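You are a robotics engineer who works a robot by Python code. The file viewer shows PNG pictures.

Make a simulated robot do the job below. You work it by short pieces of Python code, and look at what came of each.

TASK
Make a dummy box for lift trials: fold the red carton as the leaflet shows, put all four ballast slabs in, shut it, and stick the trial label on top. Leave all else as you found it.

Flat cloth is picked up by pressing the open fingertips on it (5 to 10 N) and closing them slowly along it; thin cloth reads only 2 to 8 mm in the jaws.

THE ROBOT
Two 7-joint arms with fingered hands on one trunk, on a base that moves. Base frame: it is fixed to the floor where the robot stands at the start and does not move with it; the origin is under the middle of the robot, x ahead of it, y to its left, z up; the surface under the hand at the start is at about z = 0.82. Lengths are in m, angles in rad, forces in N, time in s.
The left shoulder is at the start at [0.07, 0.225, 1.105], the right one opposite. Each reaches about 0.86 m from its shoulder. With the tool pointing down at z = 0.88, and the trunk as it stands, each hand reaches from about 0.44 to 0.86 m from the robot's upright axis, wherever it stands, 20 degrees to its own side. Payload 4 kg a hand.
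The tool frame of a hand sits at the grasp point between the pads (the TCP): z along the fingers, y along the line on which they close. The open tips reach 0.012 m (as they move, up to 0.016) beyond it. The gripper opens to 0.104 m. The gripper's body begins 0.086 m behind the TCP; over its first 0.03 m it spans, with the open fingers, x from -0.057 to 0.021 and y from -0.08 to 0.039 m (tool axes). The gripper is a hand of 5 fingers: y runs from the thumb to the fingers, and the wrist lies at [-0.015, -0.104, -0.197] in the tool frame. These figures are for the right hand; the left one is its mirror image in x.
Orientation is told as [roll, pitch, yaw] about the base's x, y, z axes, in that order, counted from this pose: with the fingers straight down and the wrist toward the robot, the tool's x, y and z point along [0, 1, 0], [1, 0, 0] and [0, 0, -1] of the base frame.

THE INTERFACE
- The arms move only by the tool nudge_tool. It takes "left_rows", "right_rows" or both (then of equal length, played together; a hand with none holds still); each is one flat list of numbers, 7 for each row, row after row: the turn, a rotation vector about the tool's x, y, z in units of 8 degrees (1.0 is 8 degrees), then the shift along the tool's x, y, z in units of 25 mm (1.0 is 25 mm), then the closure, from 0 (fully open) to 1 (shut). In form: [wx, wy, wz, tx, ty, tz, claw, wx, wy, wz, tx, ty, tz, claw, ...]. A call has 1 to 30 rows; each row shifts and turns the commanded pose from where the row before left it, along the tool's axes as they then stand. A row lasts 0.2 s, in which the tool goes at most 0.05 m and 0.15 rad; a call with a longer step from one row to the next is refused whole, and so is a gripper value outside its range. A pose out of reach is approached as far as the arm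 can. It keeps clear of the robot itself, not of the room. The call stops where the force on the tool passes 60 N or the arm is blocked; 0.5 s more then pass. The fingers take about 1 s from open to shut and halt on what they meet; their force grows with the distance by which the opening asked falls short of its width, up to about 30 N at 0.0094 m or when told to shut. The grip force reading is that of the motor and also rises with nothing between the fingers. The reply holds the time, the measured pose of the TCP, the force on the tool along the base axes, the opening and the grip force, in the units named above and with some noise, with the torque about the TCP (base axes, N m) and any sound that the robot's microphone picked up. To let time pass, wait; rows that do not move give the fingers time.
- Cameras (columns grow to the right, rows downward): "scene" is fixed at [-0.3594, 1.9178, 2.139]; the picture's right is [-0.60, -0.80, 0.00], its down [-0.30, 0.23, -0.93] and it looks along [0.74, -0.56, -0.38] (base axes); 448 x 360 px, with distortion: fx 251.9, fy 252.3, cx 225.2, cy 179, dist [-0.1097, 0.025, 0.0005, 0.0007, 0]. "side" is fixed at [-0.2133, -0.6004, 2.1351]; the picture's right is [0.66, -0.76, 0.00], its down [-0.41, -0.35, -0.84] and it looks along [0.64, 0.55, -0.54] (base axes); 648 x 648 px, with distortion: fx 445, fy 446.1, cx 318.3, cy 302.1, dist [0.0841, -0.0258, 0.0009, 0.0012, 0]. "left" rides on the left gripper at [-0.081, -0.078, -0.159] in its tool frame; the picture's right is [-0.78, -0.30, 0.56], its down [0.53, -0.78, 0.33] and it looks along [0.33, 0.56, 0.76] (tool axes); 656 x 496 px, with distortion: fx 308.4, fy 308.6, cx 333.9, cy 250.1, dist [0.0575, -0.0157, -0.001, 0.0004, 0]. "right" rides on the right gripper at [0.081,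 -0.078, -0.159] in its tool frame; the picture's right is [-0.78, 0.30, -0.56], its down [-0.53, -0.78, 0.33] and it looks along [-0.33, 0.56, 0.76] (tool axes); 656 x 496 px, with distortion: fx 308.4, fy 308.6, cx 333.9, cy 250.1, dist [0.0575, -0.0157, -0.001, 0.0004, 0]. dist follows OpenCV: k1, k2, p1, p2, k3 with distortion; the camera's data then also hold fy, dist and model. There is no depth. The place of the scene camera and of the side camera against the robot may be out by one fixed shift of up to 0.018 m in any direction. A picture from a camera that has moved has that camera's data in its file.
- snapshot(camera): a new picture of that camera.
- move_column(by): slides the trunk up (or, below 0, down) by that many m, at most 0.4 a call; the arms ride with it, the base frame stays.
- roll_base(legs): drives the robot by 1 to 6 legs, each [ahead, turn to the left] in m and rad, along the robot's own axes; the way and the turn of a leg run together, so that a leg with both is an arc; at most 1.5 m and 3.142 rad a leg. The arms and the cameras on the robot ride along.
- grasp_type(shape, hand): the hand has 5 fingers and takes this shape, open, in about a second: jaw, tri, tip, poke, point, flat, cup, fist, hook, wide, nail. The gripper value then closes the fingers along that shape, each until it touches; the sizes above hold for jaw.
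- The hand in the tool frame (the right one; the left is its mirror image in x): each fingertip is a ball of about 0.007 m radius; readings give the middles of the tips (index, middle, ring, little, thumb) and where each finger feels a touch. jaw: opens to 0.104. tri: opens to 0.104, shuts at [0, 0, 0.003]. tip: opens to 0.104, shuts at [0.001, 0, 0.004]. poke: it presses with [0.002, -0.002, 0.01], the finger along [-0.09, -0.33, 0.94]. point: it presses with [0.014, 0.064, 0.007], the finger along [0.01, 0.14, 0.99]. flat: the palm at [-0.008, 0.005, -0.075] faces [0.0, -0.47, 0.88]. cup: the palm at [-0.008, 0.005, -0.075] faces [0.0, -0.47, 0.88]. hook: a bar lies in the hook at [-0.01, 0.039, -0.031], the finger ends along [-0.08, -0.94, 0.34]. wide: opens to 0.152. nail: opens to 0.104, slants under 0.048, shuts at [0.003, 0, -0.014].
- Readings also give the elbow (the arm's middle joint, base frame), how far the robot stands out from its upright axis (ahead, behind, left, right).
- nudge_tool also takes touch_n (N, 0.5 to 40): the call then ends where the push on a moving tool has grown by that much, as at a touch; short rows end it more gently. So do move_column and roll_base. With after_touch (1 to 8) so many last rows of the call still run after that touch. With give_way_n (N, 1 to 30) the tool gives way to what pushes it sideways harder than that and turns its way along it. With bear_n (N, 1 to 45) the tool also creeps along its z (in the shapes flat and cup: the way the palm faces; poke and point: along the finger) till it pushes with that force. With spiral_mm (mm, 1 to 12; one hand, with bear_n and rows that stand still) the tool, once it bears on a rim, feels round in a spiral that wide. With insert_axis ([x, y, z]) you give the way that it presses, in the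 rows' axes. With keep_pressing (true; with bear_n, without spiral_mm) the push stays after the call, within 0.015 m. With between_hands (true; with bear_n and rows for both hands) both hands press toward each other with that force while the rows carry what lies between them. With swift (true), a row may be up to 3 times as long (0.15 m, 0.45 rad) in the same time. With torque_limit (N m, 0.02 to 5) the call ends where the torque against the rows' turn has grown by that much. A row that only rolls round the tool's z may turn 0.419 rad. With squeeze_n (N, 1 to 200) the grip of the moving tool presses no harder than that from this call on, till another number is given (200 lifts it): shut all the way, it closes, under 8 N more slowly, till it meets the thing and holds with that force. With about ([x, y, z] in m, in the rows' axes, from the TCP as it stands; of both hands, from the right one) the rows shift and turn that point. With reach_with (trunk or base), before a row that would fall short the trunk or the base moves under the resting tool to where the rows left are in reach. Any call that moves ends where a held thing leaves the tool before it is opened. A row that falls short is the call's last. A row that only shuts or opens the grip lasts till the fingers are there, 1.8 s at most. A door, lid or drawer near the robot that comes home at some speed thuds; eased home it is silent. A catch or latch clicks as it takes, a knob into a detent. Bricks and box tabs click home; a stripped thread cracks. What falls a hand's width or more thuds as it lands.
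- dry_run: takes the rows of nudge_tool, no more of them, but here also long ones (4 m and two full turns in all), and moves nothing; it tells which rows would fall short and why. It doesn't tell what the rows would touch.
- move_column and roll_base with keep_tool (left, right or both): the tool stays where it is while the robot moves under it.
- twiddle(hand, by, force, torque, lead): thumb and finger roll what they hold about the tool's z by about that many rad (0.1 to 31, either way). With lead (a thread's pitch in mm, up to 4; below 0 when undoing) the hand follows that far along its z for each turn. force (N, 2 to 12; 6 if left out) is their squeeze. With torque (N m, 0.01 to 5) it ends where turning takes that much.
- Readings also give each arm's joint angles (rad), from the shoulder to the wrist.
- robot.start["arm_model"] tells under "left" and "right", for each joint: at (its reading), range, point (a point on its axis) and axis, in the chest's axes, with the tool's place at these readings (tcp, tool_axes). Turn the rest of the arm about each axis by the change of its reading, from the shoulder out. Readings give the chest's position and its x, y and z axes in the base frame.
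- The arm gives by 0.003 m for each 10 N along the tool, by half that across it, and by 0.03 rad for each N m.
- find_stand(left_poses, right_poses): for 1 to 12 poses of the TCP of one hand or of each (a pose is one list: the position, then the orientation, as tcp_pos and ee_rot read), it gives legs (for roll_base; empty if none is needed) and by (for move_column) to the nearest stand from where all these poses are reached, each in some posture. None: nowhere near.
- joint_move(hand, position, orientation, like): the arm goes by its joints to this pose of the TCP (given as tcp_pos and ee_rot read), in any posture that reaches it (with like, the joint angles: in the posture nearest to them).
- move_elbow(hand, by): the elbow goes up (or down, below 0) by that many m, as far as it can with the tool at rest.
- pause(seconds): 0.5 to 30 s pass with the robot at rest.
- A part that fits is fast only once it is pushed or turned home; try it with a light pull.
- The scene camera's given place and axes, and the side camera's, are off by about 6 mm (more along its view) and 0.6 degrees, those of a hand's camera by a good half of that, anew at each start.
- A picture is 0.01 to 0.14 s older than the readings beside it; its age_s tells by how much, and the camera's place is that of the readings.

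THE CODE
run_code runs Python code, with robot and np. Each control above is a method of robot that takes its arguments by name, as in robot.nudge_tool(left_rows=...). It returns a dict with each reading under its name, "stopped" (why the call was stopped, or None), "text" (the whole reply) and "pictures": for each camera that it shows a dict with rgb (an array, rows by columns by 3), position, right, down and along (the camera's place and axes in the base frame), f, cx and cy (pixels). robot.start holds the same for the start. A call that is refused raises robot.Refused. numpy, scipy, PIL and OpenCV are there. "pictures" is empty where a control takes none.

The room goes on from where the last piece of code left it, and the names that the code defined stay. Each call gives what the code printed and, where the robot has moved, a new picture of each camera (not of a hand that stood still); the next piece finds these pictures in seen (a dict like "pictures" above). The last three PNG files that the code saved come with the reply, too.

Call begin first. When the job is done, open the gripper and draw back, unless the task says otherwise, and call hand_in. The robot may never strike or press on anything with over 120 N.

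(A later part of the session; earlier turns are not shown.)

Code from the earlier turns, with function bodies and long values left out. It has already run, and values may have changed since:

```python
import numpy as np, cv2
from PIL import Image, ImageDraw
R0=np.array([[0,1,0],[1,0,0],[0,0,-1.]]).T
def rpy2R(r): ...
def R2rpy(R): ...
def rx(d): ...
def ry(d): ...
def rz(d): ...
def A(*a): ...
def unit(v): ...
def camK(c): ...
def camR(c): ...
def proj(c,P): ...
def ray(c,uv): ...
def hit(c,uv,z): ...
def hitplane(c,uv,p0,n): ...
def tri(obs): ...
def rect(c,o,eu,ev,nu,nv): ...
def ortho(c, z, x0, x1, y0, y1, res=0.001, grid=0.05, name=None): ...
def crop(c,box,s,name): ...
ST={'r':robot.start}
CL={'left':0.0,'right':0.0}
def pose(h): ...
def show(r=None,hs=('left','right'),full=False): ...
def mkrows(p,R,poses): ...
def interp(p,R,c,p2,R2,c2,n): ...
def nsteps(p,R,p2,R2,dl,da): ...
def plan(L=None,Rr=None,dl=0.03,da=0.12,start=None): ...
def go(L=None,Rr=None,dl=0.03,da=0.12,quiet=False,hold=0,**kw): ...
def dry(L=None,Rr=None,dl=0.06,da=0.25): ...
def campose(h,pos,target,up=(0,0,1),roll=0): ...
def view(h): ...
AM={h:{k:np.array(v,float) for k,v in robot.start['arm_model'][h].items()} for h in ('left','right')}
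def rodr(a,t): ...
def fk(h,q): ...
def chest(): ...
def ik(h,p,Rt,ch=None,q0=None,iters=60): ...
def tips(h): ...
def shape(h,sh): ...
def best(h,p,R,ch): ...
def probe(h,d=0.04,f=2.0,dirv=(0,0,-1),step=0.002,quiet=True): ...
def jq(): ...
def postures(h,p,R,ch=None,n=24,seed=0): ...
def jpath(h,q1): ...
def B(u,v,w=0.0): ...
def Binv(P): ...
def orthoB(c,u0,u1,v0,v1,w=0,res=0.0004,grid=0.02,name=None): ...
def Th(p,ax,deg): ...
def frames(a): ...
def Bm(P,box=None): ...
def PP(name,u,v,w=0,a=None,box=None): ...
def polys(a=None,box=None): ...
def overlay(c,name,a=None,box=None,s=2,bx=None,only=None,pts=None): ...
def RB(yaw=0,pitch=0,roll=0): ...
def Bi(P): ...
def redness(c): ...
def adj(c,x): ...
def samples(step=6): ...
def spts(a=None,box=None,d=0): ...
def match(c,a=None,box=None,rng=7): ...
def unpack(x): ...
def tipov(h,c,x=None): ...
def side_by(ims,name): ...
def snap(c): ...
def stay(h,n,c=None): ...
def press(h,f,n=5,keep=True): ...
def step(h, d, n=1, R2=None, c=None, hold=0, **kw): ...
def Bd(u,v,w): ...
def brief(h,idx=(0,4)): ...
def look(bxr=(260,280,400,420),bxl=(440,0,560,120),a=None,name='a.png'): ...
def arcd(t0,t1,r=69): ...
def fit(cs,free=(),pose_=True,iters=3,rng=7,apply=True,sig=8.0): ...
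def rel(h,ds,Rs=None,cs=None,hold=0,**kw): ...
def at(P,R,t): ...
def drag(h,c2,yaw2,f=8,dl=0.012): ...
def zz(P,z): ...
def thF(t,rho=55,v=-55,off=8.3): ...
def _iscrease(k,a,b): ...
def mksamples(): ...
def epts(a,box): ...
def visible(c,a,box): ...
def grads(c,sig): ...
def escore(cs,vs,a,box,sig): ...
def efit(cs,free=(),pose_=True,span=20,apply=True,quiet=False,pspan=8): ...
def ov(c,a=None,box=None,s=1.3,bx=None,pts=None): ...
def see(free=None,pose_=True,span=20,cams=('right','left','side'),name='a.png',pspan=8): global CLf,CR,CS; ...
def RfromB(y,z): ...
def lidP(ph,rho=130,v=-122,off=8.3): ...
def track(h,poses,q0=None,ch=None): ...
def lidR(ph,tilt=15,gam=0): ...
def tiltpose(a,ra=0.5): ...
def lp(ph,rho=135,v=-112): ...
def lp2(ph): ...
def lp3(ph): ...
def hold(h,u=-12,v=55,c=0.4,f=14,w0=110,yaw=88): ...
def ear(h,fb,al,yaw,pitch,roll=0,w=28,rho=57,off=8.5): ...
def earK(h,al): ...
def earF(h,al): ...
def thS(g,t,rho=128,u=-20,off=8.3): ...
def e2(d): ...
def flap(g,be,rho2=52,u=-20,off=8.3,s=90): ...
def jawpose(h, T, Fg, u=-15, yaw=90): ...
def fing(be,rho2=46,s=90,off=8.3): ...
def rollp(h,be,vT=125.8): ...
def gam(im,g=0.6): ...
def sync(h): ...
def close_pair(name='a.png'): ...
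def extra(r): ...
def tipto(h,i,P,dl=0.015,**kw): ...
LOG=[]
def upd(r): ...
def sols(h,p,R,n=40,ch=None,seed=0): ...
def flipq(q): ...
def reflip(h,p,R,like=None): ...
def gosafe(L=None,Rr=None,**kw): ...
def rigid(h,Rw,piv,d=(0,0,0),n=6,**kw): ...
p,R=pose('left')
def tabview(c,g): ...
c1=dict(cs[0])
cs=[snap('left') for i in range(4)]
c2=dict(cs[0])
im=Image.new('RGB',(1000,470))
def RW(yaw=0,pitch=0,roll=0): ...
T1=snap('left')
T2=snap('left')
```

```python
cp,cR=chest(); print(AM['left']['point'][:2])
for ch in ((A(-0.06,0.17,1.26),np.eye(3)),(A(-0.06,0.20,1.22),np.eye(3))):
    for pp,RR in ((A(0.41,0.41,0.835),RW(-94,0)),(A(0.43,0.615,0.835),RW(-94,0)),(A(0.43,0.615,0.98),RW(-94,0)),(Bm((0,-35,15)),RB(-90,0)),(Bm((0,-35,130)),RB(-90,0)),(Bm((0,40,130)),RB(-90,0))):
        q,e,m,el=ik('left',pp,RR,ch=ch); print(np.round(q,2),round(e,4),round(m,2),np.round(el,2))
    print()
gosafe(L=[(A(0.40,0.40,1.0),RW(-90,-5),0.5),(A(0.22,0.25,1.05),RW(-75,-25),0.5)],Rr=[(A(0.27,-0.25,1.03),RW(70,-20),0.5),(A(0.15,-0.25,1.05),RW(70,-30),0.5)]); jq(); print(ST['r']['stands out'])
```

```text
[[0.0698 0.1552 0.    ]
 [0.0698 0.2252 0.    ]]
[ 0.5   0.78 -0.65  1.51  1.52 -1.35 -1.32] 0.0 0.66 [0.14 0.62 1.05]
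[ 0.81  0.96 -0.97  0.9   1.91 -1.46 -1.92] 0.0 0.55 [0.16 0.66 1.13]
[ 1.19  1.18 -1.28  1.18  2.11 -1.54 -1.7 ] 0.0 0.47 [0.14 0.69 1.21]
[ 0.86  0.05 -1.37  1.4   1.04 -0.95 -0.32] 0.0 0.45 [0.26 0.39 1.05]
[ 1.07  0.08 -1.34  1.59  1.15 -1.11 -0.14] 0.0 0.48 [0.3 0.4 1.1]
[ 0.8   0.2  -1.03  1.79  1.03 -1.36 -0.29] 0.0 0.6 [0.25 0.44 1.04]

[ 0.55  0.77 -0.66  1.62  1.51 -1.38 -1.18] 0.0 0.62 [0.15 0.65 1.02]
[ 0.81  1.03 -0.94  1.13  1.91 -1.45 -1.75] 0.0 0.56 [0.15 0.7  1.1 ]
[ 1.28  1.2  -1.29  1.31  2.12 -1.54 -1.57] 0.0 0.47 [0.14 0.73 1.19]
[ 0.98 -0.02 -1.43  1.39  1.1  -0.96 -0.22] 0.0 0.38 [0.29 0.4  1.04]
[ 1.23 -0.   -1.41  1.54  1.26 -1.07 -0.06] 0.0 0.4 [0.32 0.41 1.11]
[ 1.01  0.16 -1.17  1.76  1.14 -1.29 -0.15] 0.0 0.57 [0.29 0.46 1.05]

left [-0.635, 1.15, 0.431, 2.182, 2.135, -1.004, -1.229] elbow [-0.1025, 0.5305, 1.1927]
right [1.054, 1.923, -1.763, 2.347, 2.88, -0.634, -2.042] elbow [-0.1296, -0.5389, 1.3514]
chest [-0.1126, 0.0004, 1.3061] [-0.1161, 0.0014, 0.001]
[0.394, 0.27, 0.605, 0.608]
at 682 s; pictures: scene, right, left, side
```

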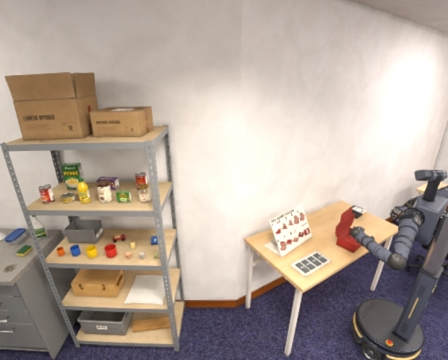

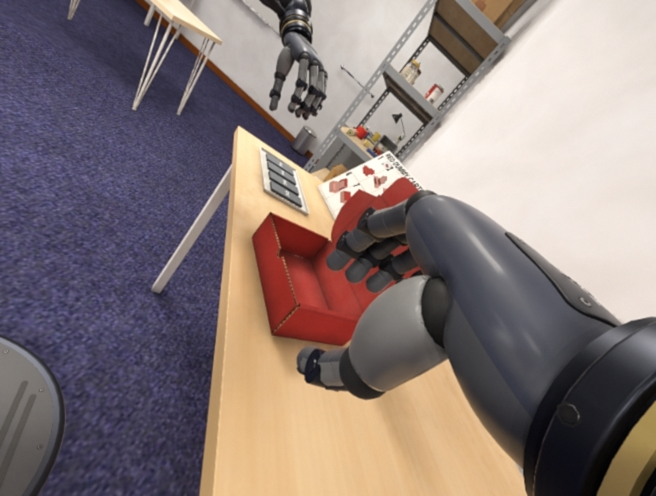

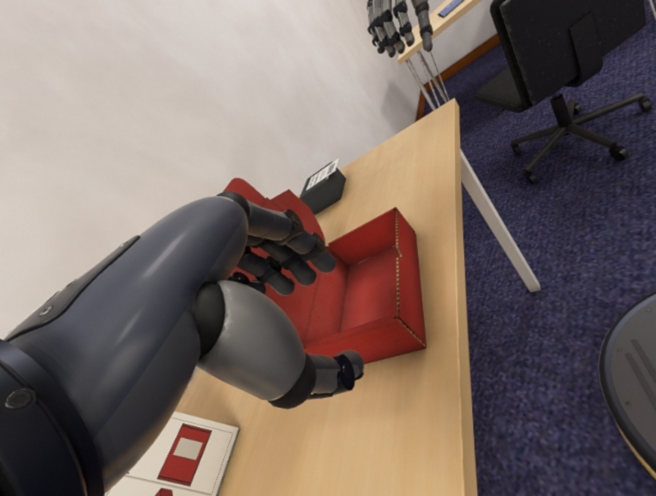

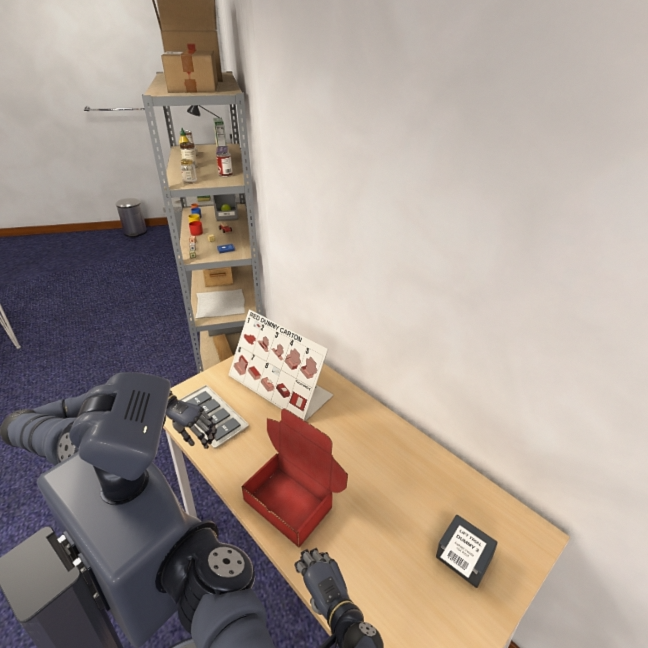

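```python
r=upd(robot.move_elbow(hand='right',by=-0.25)); jq()
r=upd(robot.roll_base(legs=[[-0.16,0],[0,0.75],[0.25,0],[0,-0.75],[0.03,0]])); print(r['stopped']); jq()
r=upd(robot.move_column(by=-0.03)); jq()
gosafe(L=[(A(0.38,0.50,1.0),RW(-90,-5),0.5),(A(0.47,0.56,0.93),RW(-94,5),0.5)]); T2=snap('left')
gosafe(L=[(A(0.48,0.45,0.92),RW(-94,5),0.5)]); T3=snap('left')
side_by([Image.fromarray(T2['rgb']),Image.fromarray(T3['rgb'])],'a.png')
side_by([ortho(T2,0.835,0.31,0.53,0.34,0.70,res=0.0004,grid=0.02),ortho(T3,0.835,0.31,0.53,0.34,0.70,res=0.0004,grid=0.02)],'b.png')
```

```text
left [-0.639, 1.157, 0.431, 2.182, 2.142, -0.998, -1.232] elbow [-0.1044, 0.5316, 1.1986]
right [2.428, 2.529, -2.452, 2.346, 1.963, -1.342, -1.161] elbow [-0.2076, -0.4243, 1.0955]
chest [-0.1142, -0.0001, 1.3051] [-0.1161, 0.0014, 0.001]
None
left [-0.637, 1.154, 0.431, 2.182, 2.14, -1.002, -1.23] elbow [-0.0515, 0.6958, 1.1925]
right [2.423, 2.522, -2.452, 2.346, 1.969, -1.339, -1.161] elbow [-0.1521, -0.2575, 1.0966]
chest [-0.066, 0.169, 1.3052] [-0.0661, 0.1705, 0.002]
left [-0.639, 1.154, 0.428, 2.18, 2.14, -1.0, -1.234] elbow [-0.0529, 0.6996, 1.1639]
right [2.423, 2.524, -2.454, 2.344, 1.965, -1.339, -1.164] elbow [-0.1505, -0.2581, 1.0717]
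chest [-0.0622, 0.1692, 1.2781] [-0.0659, 0.1705, 0.002]
at 697 s; pictures: scene, right, left, side, a.png, b.png
```

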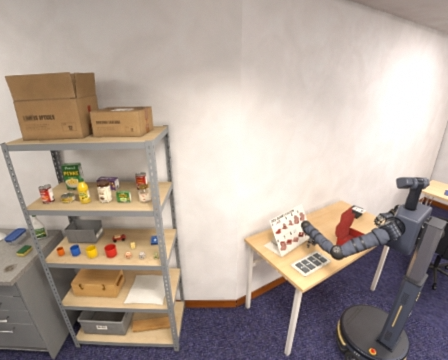

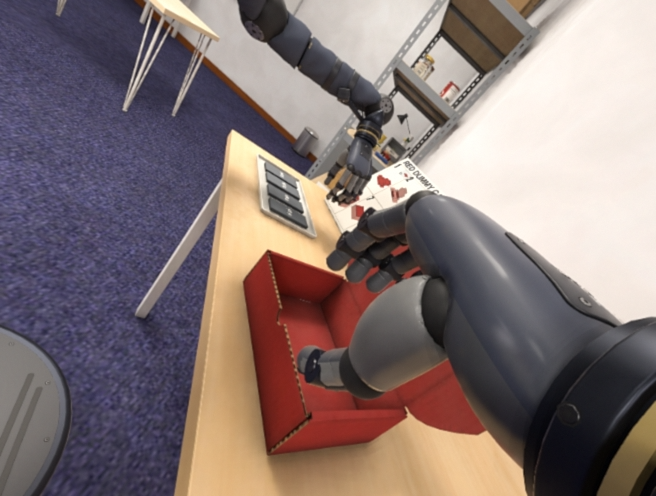

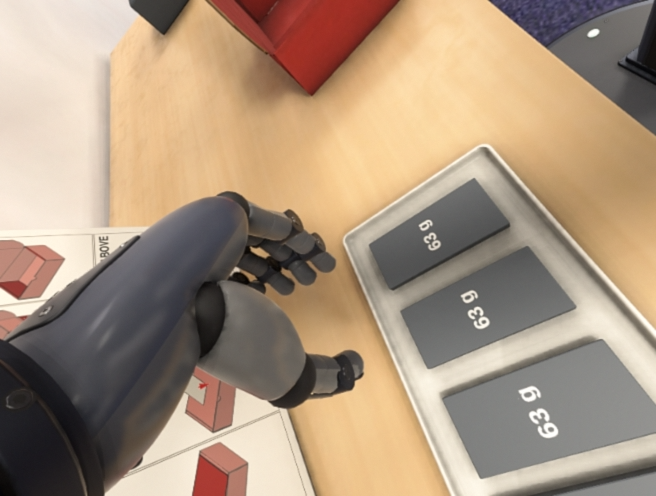

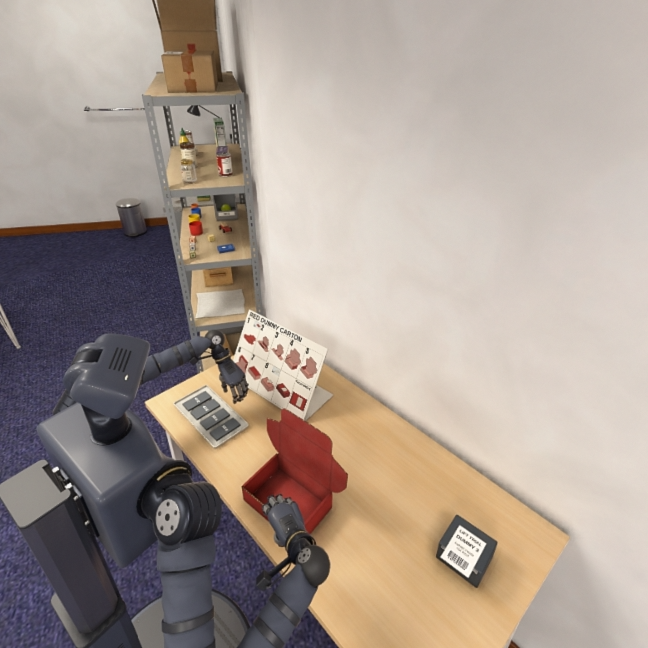

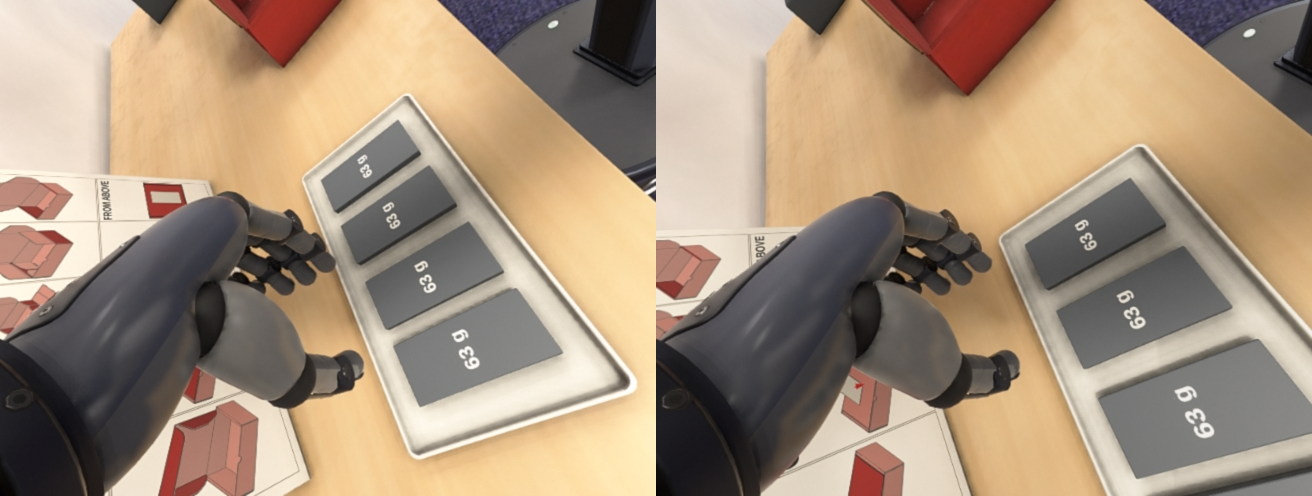

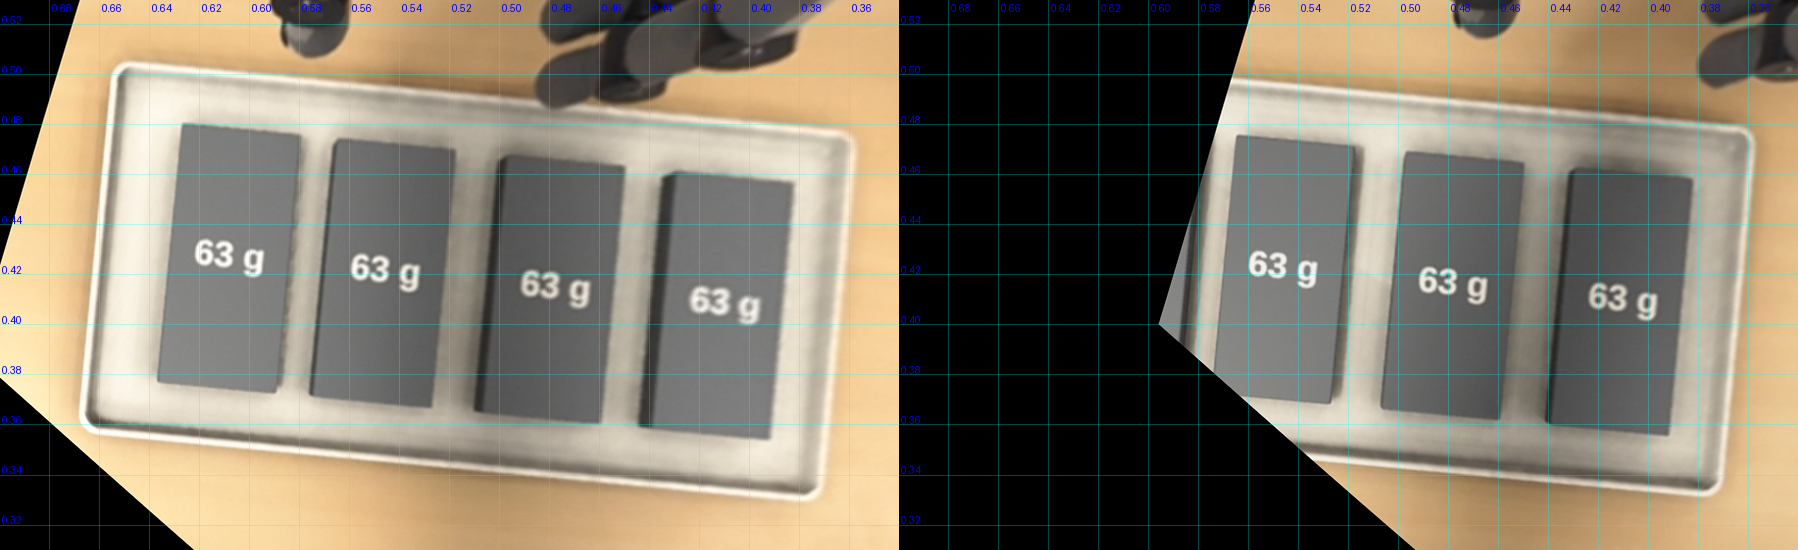

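```python
def ncc_z(c1,c2,x0,x1,y0,y1,zs,res=0.0004):
    out=[]
    for z in zs:
        a=np.asarray(ortho(c1,z,x0,x1,y0,y1,res=res,grid=0).convert('L'),np.float32); b=np.asarray(ortho(c2,z,x0,x1,y0,y1,res=res,grid=0).convert('L'),np.float32)
        m=cv2.matchTemplate(b,a[12:-12,12:-12],cv2.TM_CCOEFF_NORMED); _,mx,_,loc=cv2.minMaxLoc(m); out.append((z,round(mx,3),(loc[0]-12)*0.4,(loc[1]-12)*0.4))
    return out
for c1,c2 in ((T2,T3),(T2,T1)):
    print(ncc_z(c1,c2,0.40,0.43,0.452,0.503,(0.828,0.831,0.834,0.837)))
print(T2['position'],T3['position'])
gosafe(L=[(A(0.45,0.47,0.90),RW(-94,-35),0.5)]); T4=snap('left'); print(T4['position'])
uv=proj(T4,A(0.41,0.47,0.83))[0]; print(uv)
crop(T4,(int(uv[0]-110),int(uv[1]-120),int(uv[0]+140),int(uv[1]+130)),4,'a.png')
ortho(T4,0.834,0.31,0.53,0.34,0.70,res=0.0004,grid=0.02).save('b.png')
```

```text
[(0.828, 0.935, -3.6, -1.2000000000000002), (0.831, 0.929, -2.4000000000000004, -1.2000000000000002), (0.834, 0.927, -0.8, -1.6), (0.837, 0.937, 0.4, -1.6)]
[(0.828, 0.955, -4.4, -0.8), (0.831, 0.964, -2.8000000000000003, -0.8), (0.834, 0.962, -1.2000000000000002, -0.8), (0.837, 0.96, 0.4, -0.8)]
[0.3888 0.6316 1.094 ] [0.4003 0.5194 1.0839]
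[0.3735 0.6285 0.9785]
[443.8184 348.3315]
at 698 s; pictures: scene, left, side, a.png, b.png
```

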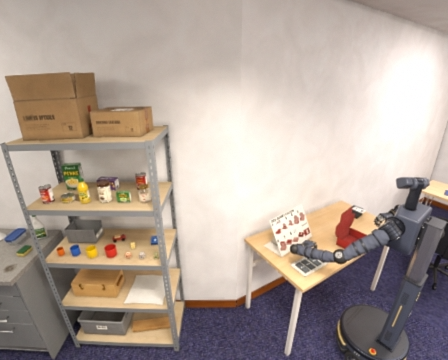

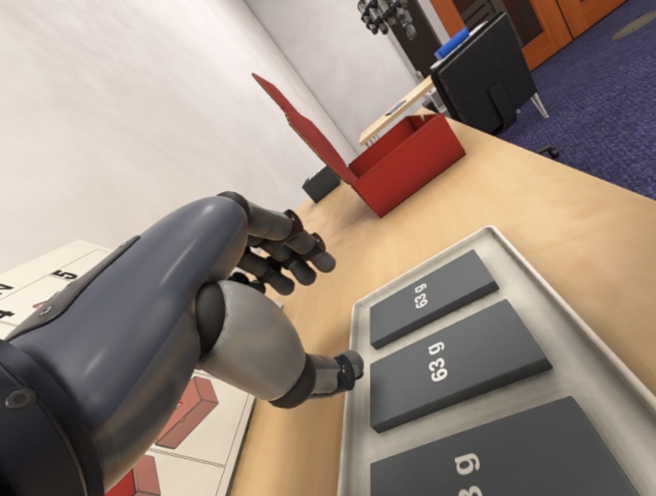

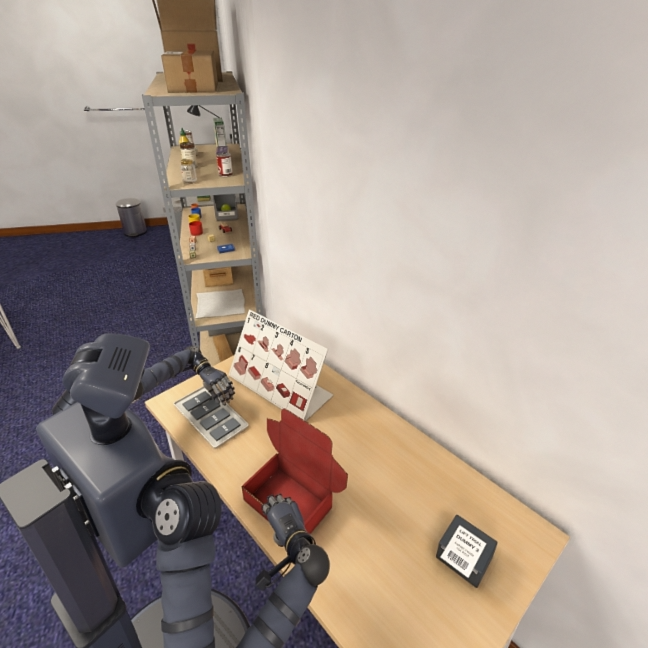

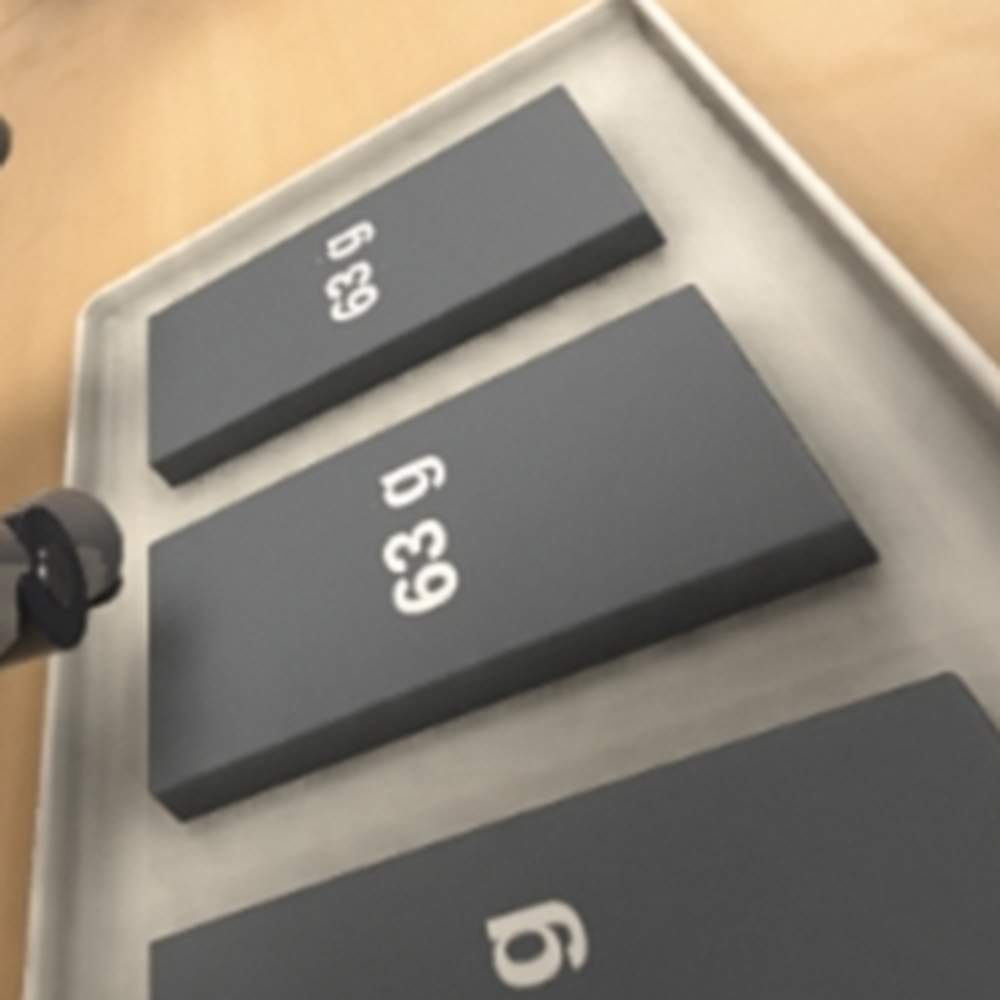

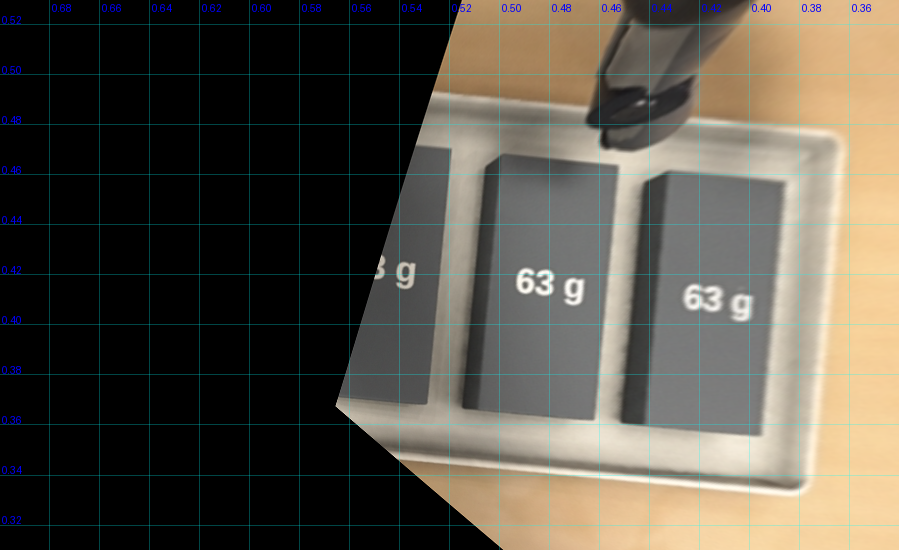

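```python
SL=[A(0.4095,0.411),A(0.416,0.4784),A(0.421,0.5462),A(0.4268,0.6082)]; SY=-5.5; ZS=0.8343
RG=RW(SY-90,-1.4)
def slabpts(c2,yaw=SY,z=ZS): return np.array([A(*c2,z)+rz(yaw)@A(a*0.0515,b*0.0238,0) for a,b in ((1,1),(1,-1),(-1,-1),(-1,1))])
def slabview(i,name='a.png'):
    c=snap('left'); x,y=SL[i]; res=0.00025
    im=ortho(c,ZS,x-0.08,x+0.08,y-0.10,y+0.10,res=res,grid=0); d=ImageDraw.Draw(im)
    f=lambda P:((y+0.10-P[1])/res,(x+0.08-P[0])/res)
    d.polygon([f(P) for P in slabpts(SL[i])],outline=(0,255,255))
    for t in tips('left'):
        a,b=f(t); d.ellipse([a-28,b-28,a+28,b+28],outline=(255,255,0))
    im.save(name); return c
def hover(i,c=0.48,z=0.858):
    x,y=SL[i]; P=A(x,y,z)+rz(SY)@A(-0.002,0,0)
    gosafe(L=[(P+A(0,0,0.04),RG,c),(P,RG,c)],dl=0.025,hold=1)
    p,R=pose('left'); m=(tips('left')[[0,1]].mean(0)+tips('left')[4])/2; print('tcp',p,'mid err',np.round((m[:2]-SL[i])*1000,1),'tips',np.round(tips('left')[[0,1,2,4]],4).tolist())
hover(0); c=slabview(0)
```

```text
tcp [0.4072 0.4099 0.8579] mid err [-1.2 -0.6] tips [[0.3978, 0.3766, 0.8544], [0.4149, 0.3748, 0.8548], [0.4321, 0.3726, 0.8568], [0.4103, 0.445, 0.8538]]
at 700 s; pictures: scene, left, side, a.png
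```

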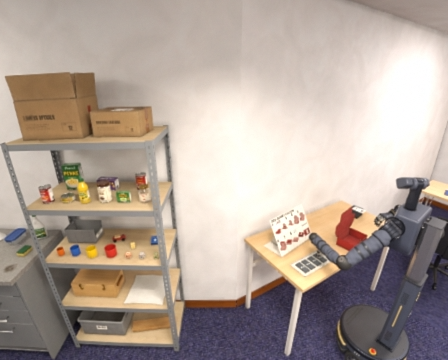

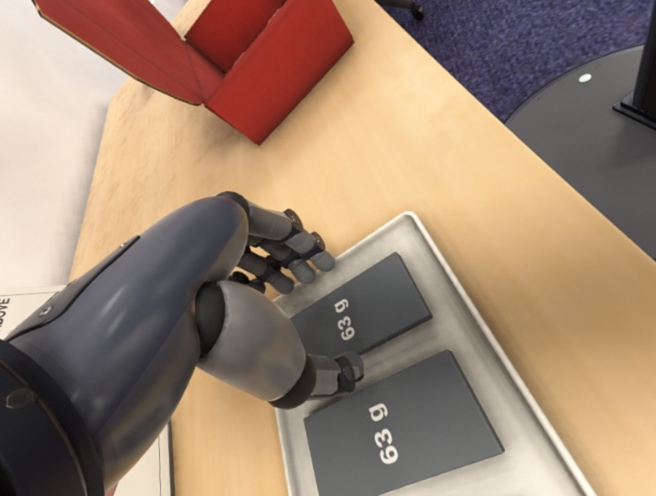

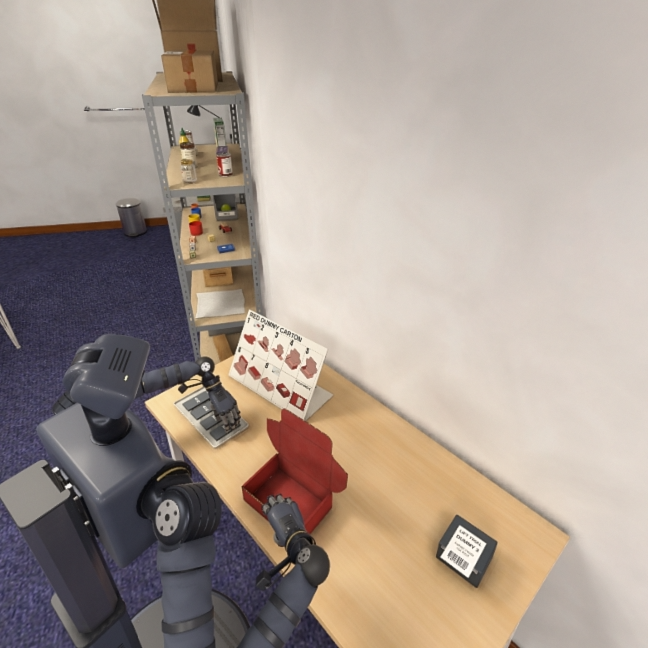

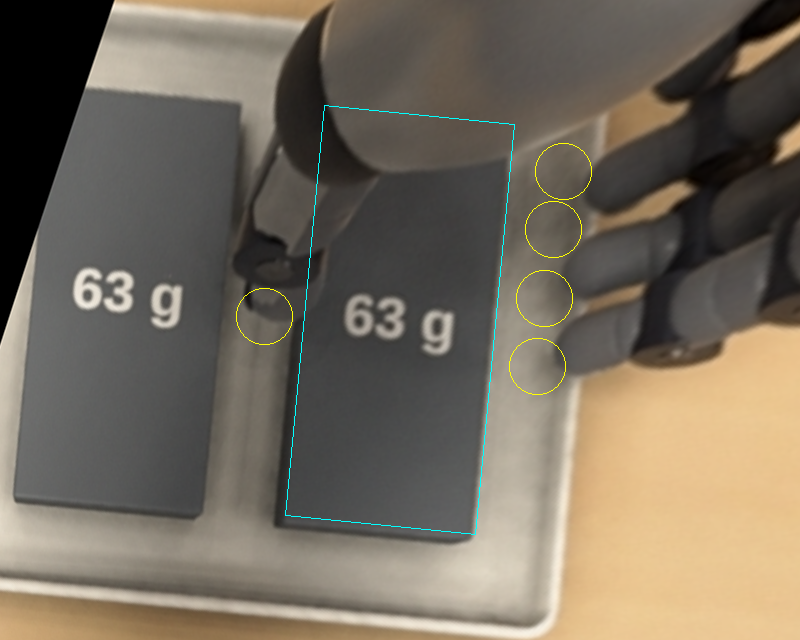

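```python
def grab(c=0.515):
    r=step('left',A(0,0.0008,-0.010),2,c=c,hold=2)
    r=probe('left',0.02,1.5); print('touch z',pose('left')[0][2],r.get('left_touch'),r['left_force'],r['left_width'])
    return r
r=grab()
if pose('left')[0][2]<0.8395:
    r=upd(robot.nudge_tool(left_rows=stay('left',5,0.75),squeeze_n=10)); print(r['left_width'],r['left_grip_force'],r.get('left_touch'),r.get('left_mean force'),pose('left')[0])
    r=step('left',A(0,0,0.03),6,hold=3); print(r['stopped'],r['left_width'],r['left_grip_force'],r.get('left_touch'),r.get('left_mean force'))
```

```text
touch z 0.8363 [None, None, None, None, [-0.0041, -0.0371, 0.0116]] [-0.3, -0.4, 0.4] 0.0501
0.0411 9.5 [[-0.0061, 0.0244, 0.0045], [0.0109, 0.0233, 0.0042], [0.0282, 0.023, 0.0046], None, [-0.0002, -0.0244, 0.0041]] [-0.16, 0.02, 1.2] [0.4078 0.41   0.8366]
None 0.0407 10.3 [[-0.006, 0.024, 0.0036], [0.0116, 0.0241, 0.0064], [0.0272, 0.0238, 0.0068], None, [0.0, -0.0238, 0.0036]] [-0.12, -0.06, -0.52]
at 707 s; pictures: scene, left, side
```

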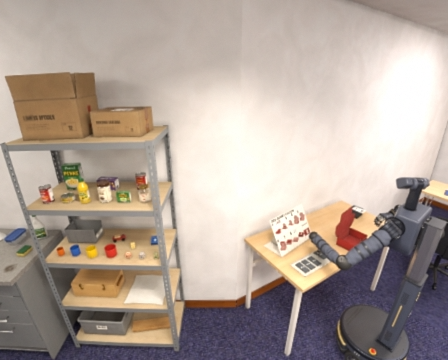

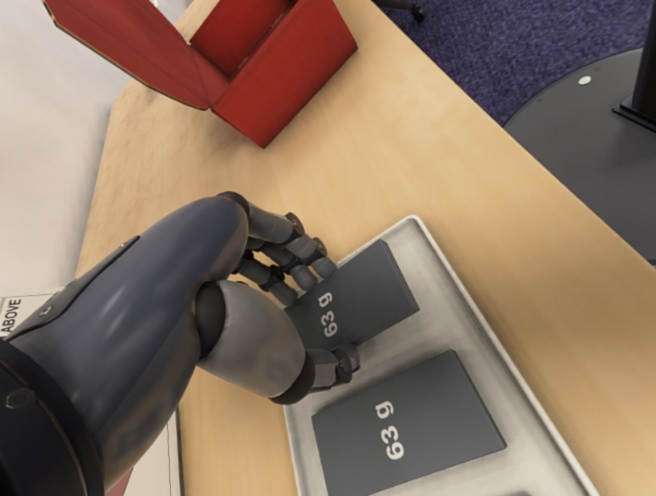

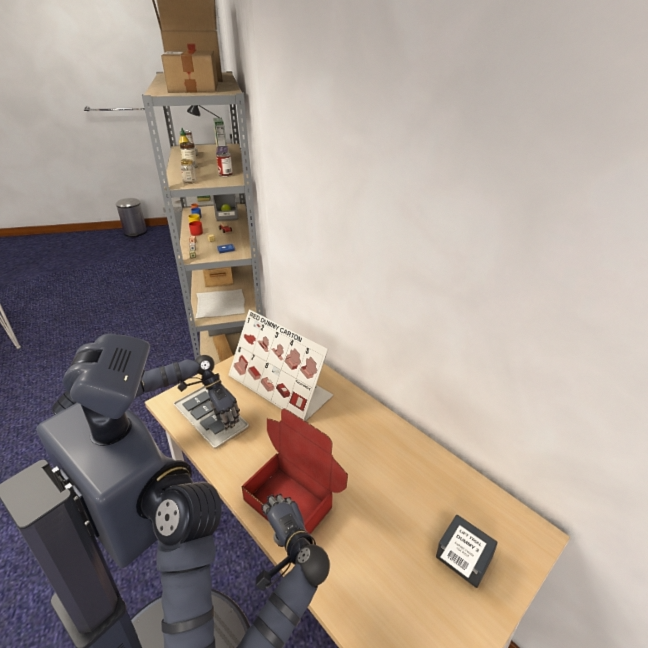

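```python
def carry(v,w=108,u=2):
    R=RB(-90,-1.4); p=pose('left')[0]; c=CL['left']
    r=gosafe(L=[(A(p[0],p[1],0.915),RG,c),(Bm((u-6,290,w)),R,c),(Bm((u-6,120,w)),R,c),(Bm((u,v,w)),R,c)],dl=0.022,da=0.06,hold=2)
    print('carried',r['stopped'],r['left_width'],r['left_grip_force'],r.get('left_touch'),r.get('left_mean force'))
carry(-36)
see(['K'],pose_=True,span=3,pspan=4,cams=('left','right'))
```

```text
carried None 0.0415 9.8 [[-0.0059, 0.0236, 0.0047], [0.011, 0.023, 0.0063], [0.0313, 0.0227, 0.0082], None, [0.0003, -0.0246, 0.003]] [0.44, -0.6, -0.95]
efit d [-0.4 -3. ] 0.16 {'K': 85.3} box [0.3541 0.0272] 2.13
at 713 s; pictures: scene, left, side, a.png
```

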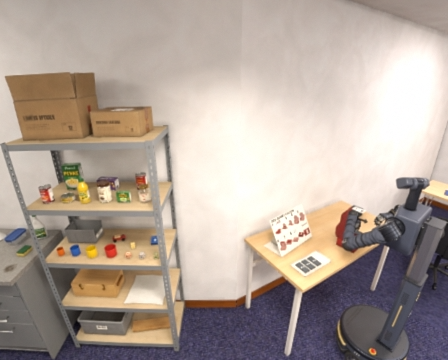

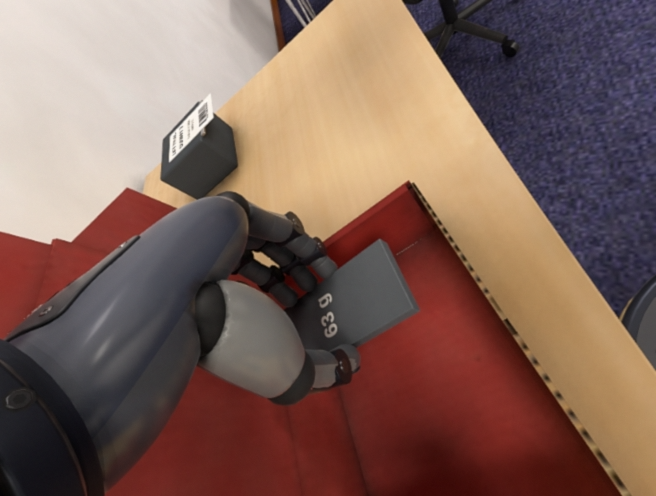

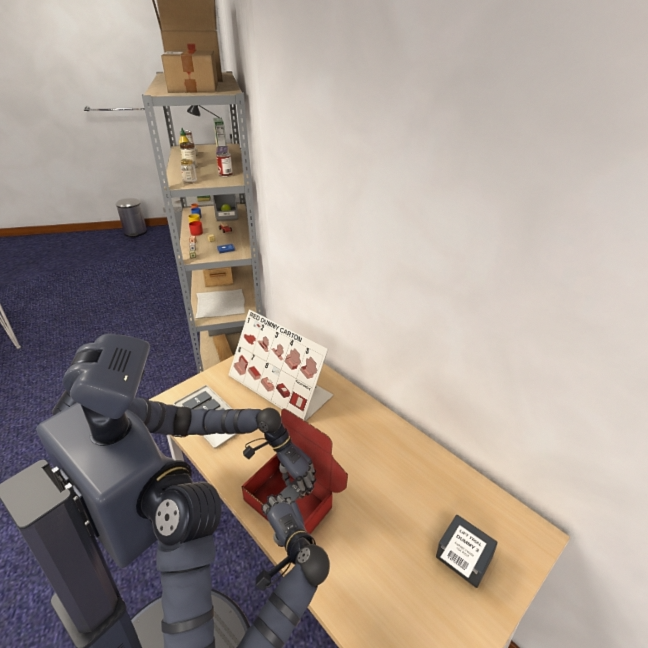

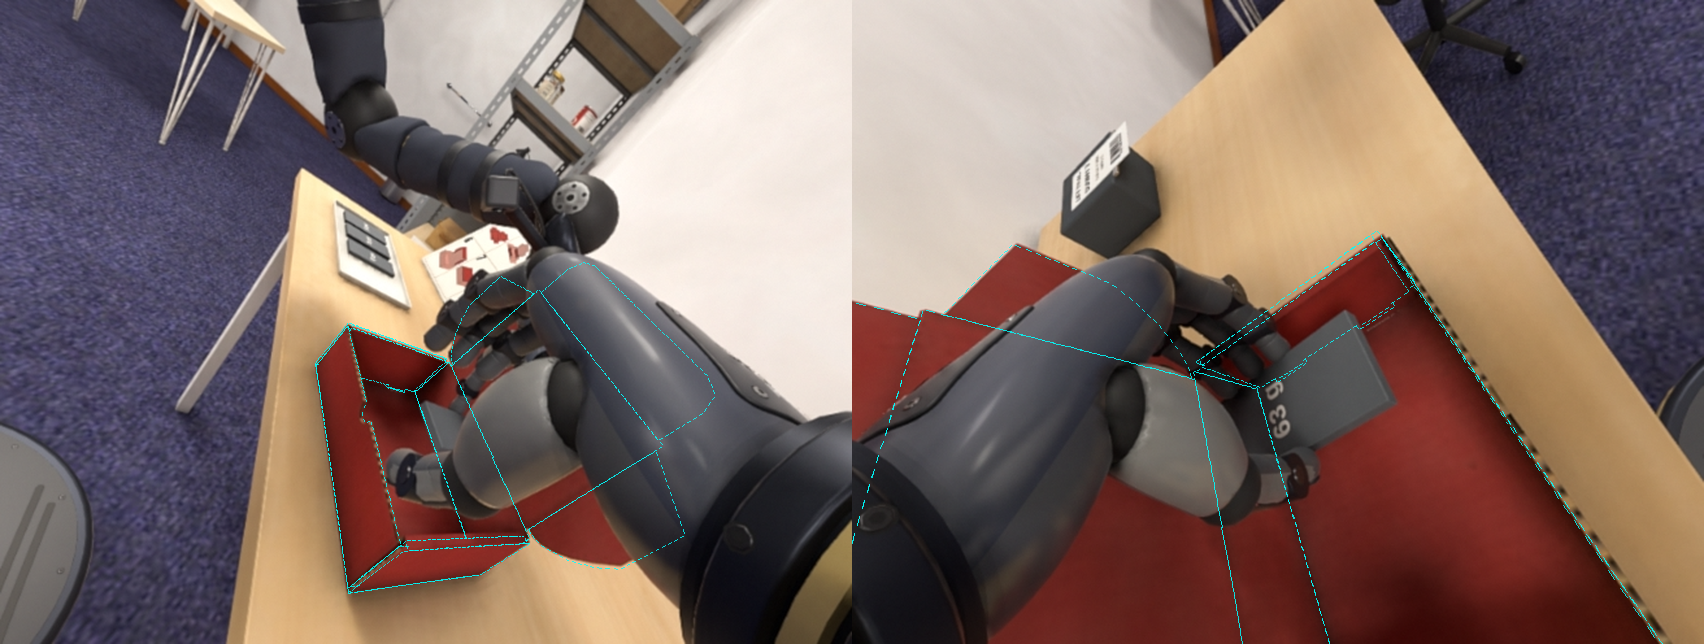

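```python
def setdown(v,w0,u=2):
    R=RB(-90,-1.4); c=CL['left']
    gosafe(L=[(Bm((u,v,w0+26)),R,c)],dl=0.015); r=ST['r']
    if r['stopped']: print(r['stopped']); return
    r=probe('left',0.025,3.0); brief('left',(0,4))
    r=step('left',A(0,0,-0.0008),1,hold=1)
    r=upd(robot.nudge_tool(left_rows=stay('left',4,0.47))); print('released',r['left_width'],r.get('left_touch'),r.get('left_mean force'))
    p,R=pose('left'); gosafe(L=[(p+A(0,0,0.02),R,0.47)],dl=0.007); gosafe(L=[(Bm((u-6,v,108)),R,0.47)],dl=0.02)
def back(i):
    R=RB(-90,-1.4)
    gosafe(L=[(Bm((-4,120,112)),R,0.48),(Bm((-4,290,112)),R,0.48)]); hover(i)
setdown(-36,0)
c=snap('left'); ov(c).save('b.png')
back(1); c=slabview(1)
```

```text
l tcp [  1.8 -37.   18.3] tips [ -4.4 -63.2  16.1] [  0.7 -11.2  16.3] F [-0.3, -0.7, 3.5] touch [[-0.0091, 0.0259, 0.0101], [0.0091, 0.0263, 0.01], None, None, [-0.0006, -0.0207, 0.0034]] stopped in row 7 (left hand): the force on the tool changed by as much as was asked; the commanded pose now lies on the row's line, as far along as the tool got []
released 0.0538 None [-0.28, 0.04, 0.48]
tcp [0.4123 0.4777 0.8591] mid err [-2.4 -0.4] tips [[0.4033, 0.4441, 0.8556], [0.4206, 0.4425, 0.8561], [0.4371, 0.4402, 0.8606], [0.4153, 0.5128, 0.8551]]
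at 727 s; pictures: scene, left, side, b.png, a.png
```

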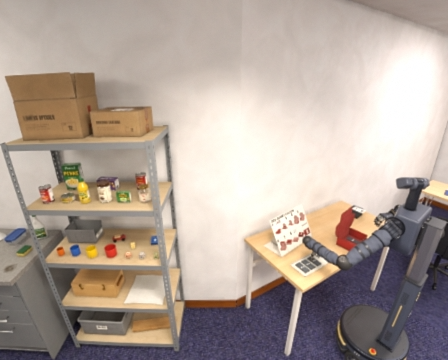

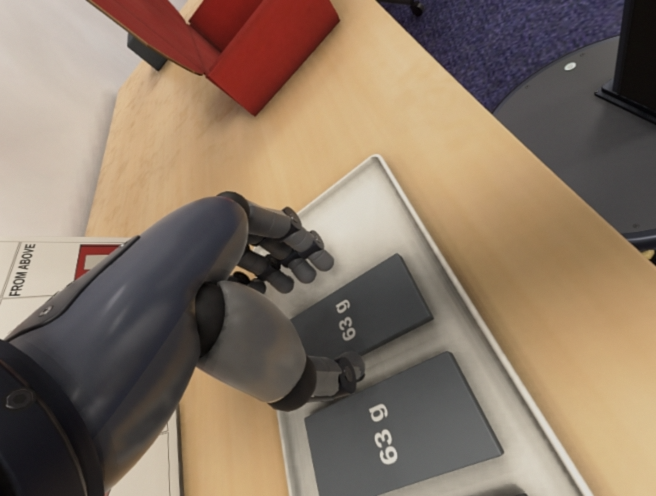

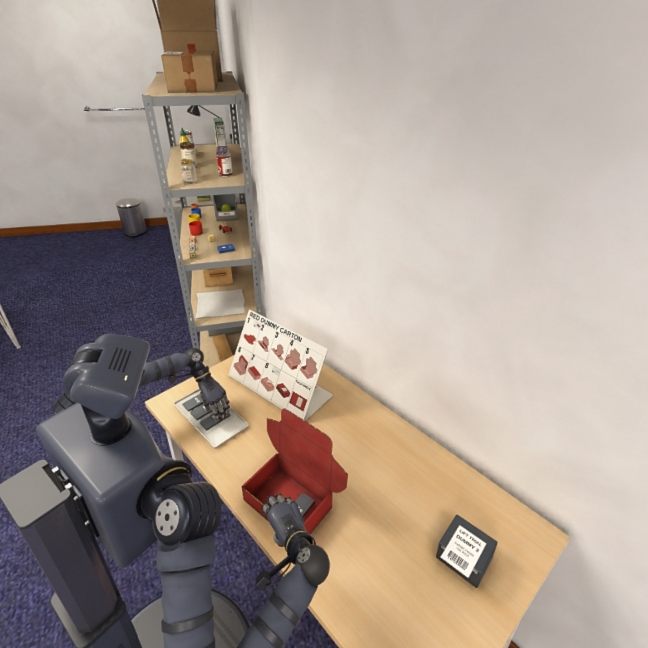

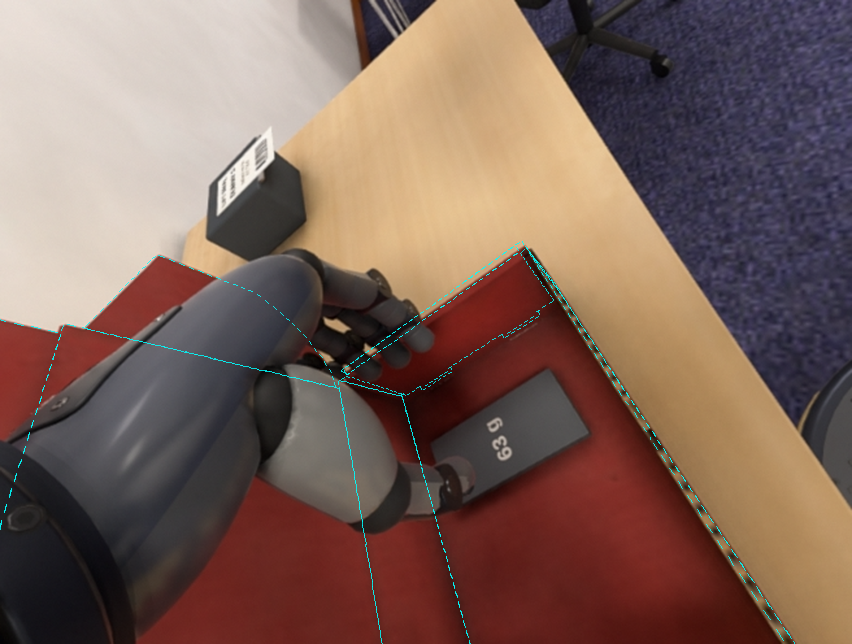

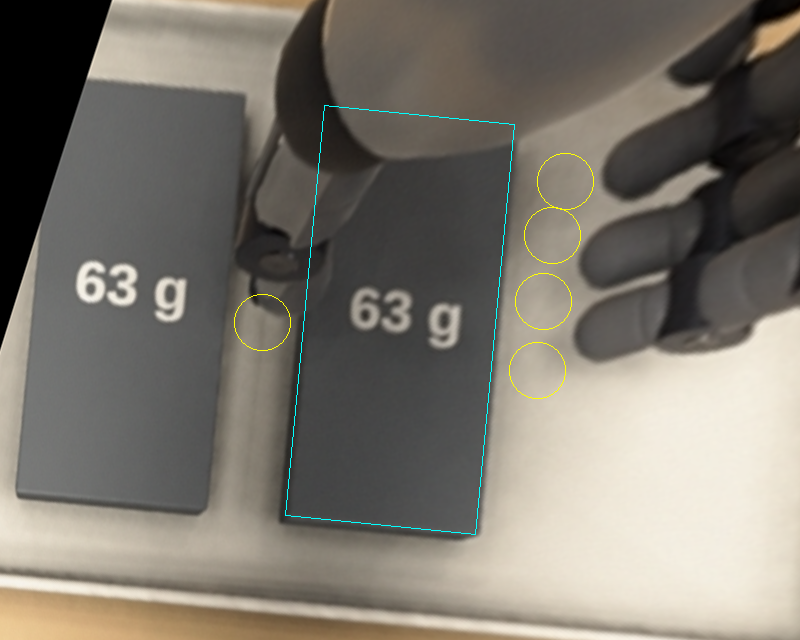

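```python
r=step('left',A(0,0,0.02),2)
shape('left','tri'); r=upd(robot.nudge_tool(left_rows=stay('left',4,0.5))); print(r['left_fingertips'])
def hover(i,c=0.5,z=0.858,dy=0):
    x,y=SL[i]; P=A(x,y+dy,z)+rz(SY)@A(-0.001,0,0)
    gosafe(L=[(A(P[0],P[1],max(z+0.02,min(pose('left')[0][2],z+0.04))),RG,c),(P,RG,c)],dl=0.025,hold=1)
    p,R=pose('left'); m=(tips('left')[[0,1]].mean(0)+tips('left')[4])/2; print('tcp',p,'mid err',np.round((m[:2]-SL[i])*1000,1),'tips',np.round(tips('left')[[0,1,2,4]],4).tolist())
hover(1)
def pick():
    r=grab()
    if pose('left')[0][2]<0.8395:
        r=upd(robot.nudge_tool(left_rows=stay('left',5,0.75),squeeze_n=9)); print(r['left_width'],r['left_grip_force'],r.get('left_touch'),r.get('left_mean force'),pose('left')[0])
        r=step('left',A(0,0,0.03),6,hold=3); print(r['stopped'],r['left_width'],r['left_grip_force'],r.get('left_touch'),r.get('left_mean force'))
        return r['left_width']>0.035 and not r['stopped']
    return False
print(pick())
```

```text
left tri [[-0.0085, 0.0575, 0.0038], [0.009, 0.0584, 0.0042], [0.026, -0.0072, -0.0497], [0.0368, -0.0077, -0.0568], [-0.0002, -0.0593, 0.0019]] 0.0981
[[-0.0082, 0.034, 0.0039], [0.0094, 0.033, 0.0037], [0.0255, -0.0071, -0.0547], [0.0372, -0.0079, -0.0614], [-0.0002, -0.0337, 0.0029]]
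tcp [0.4145 0.4788 0.8569] mid err [-1.3  0.4] tips [[0.4029, 0.4457, 0.8538], [0.4205, 0.4449, 0.854], [0.4408, 0.4846, 0.9114], [0.4177, 0.5123, 0.8532]]
touch z 0.8371 [None, None, None, None, [-0.0042, -0.0371, 0.0116]] [-0.6, 0.3, 1.2] 0.0503
0.0425 8.7 [[-0.0079, 0.0239, 0.0037], [0.0094, 0.0236, 0.0043], None, None, [-0.0002, -0.0246, 0.0037]] [0.12, 0.09, 0.59] [0.4162 0.4783 0.8376]
None 0.0425 8.9 [[-0.0079, 0.0237, 0.0038], [0.0088, 0.0235, 0.0054], None, None, [0.0002, -0.0241, 0.0034]] [-0.02, -0.33, -0.86]
True
at 738 s; pictures: scene, left, side
```

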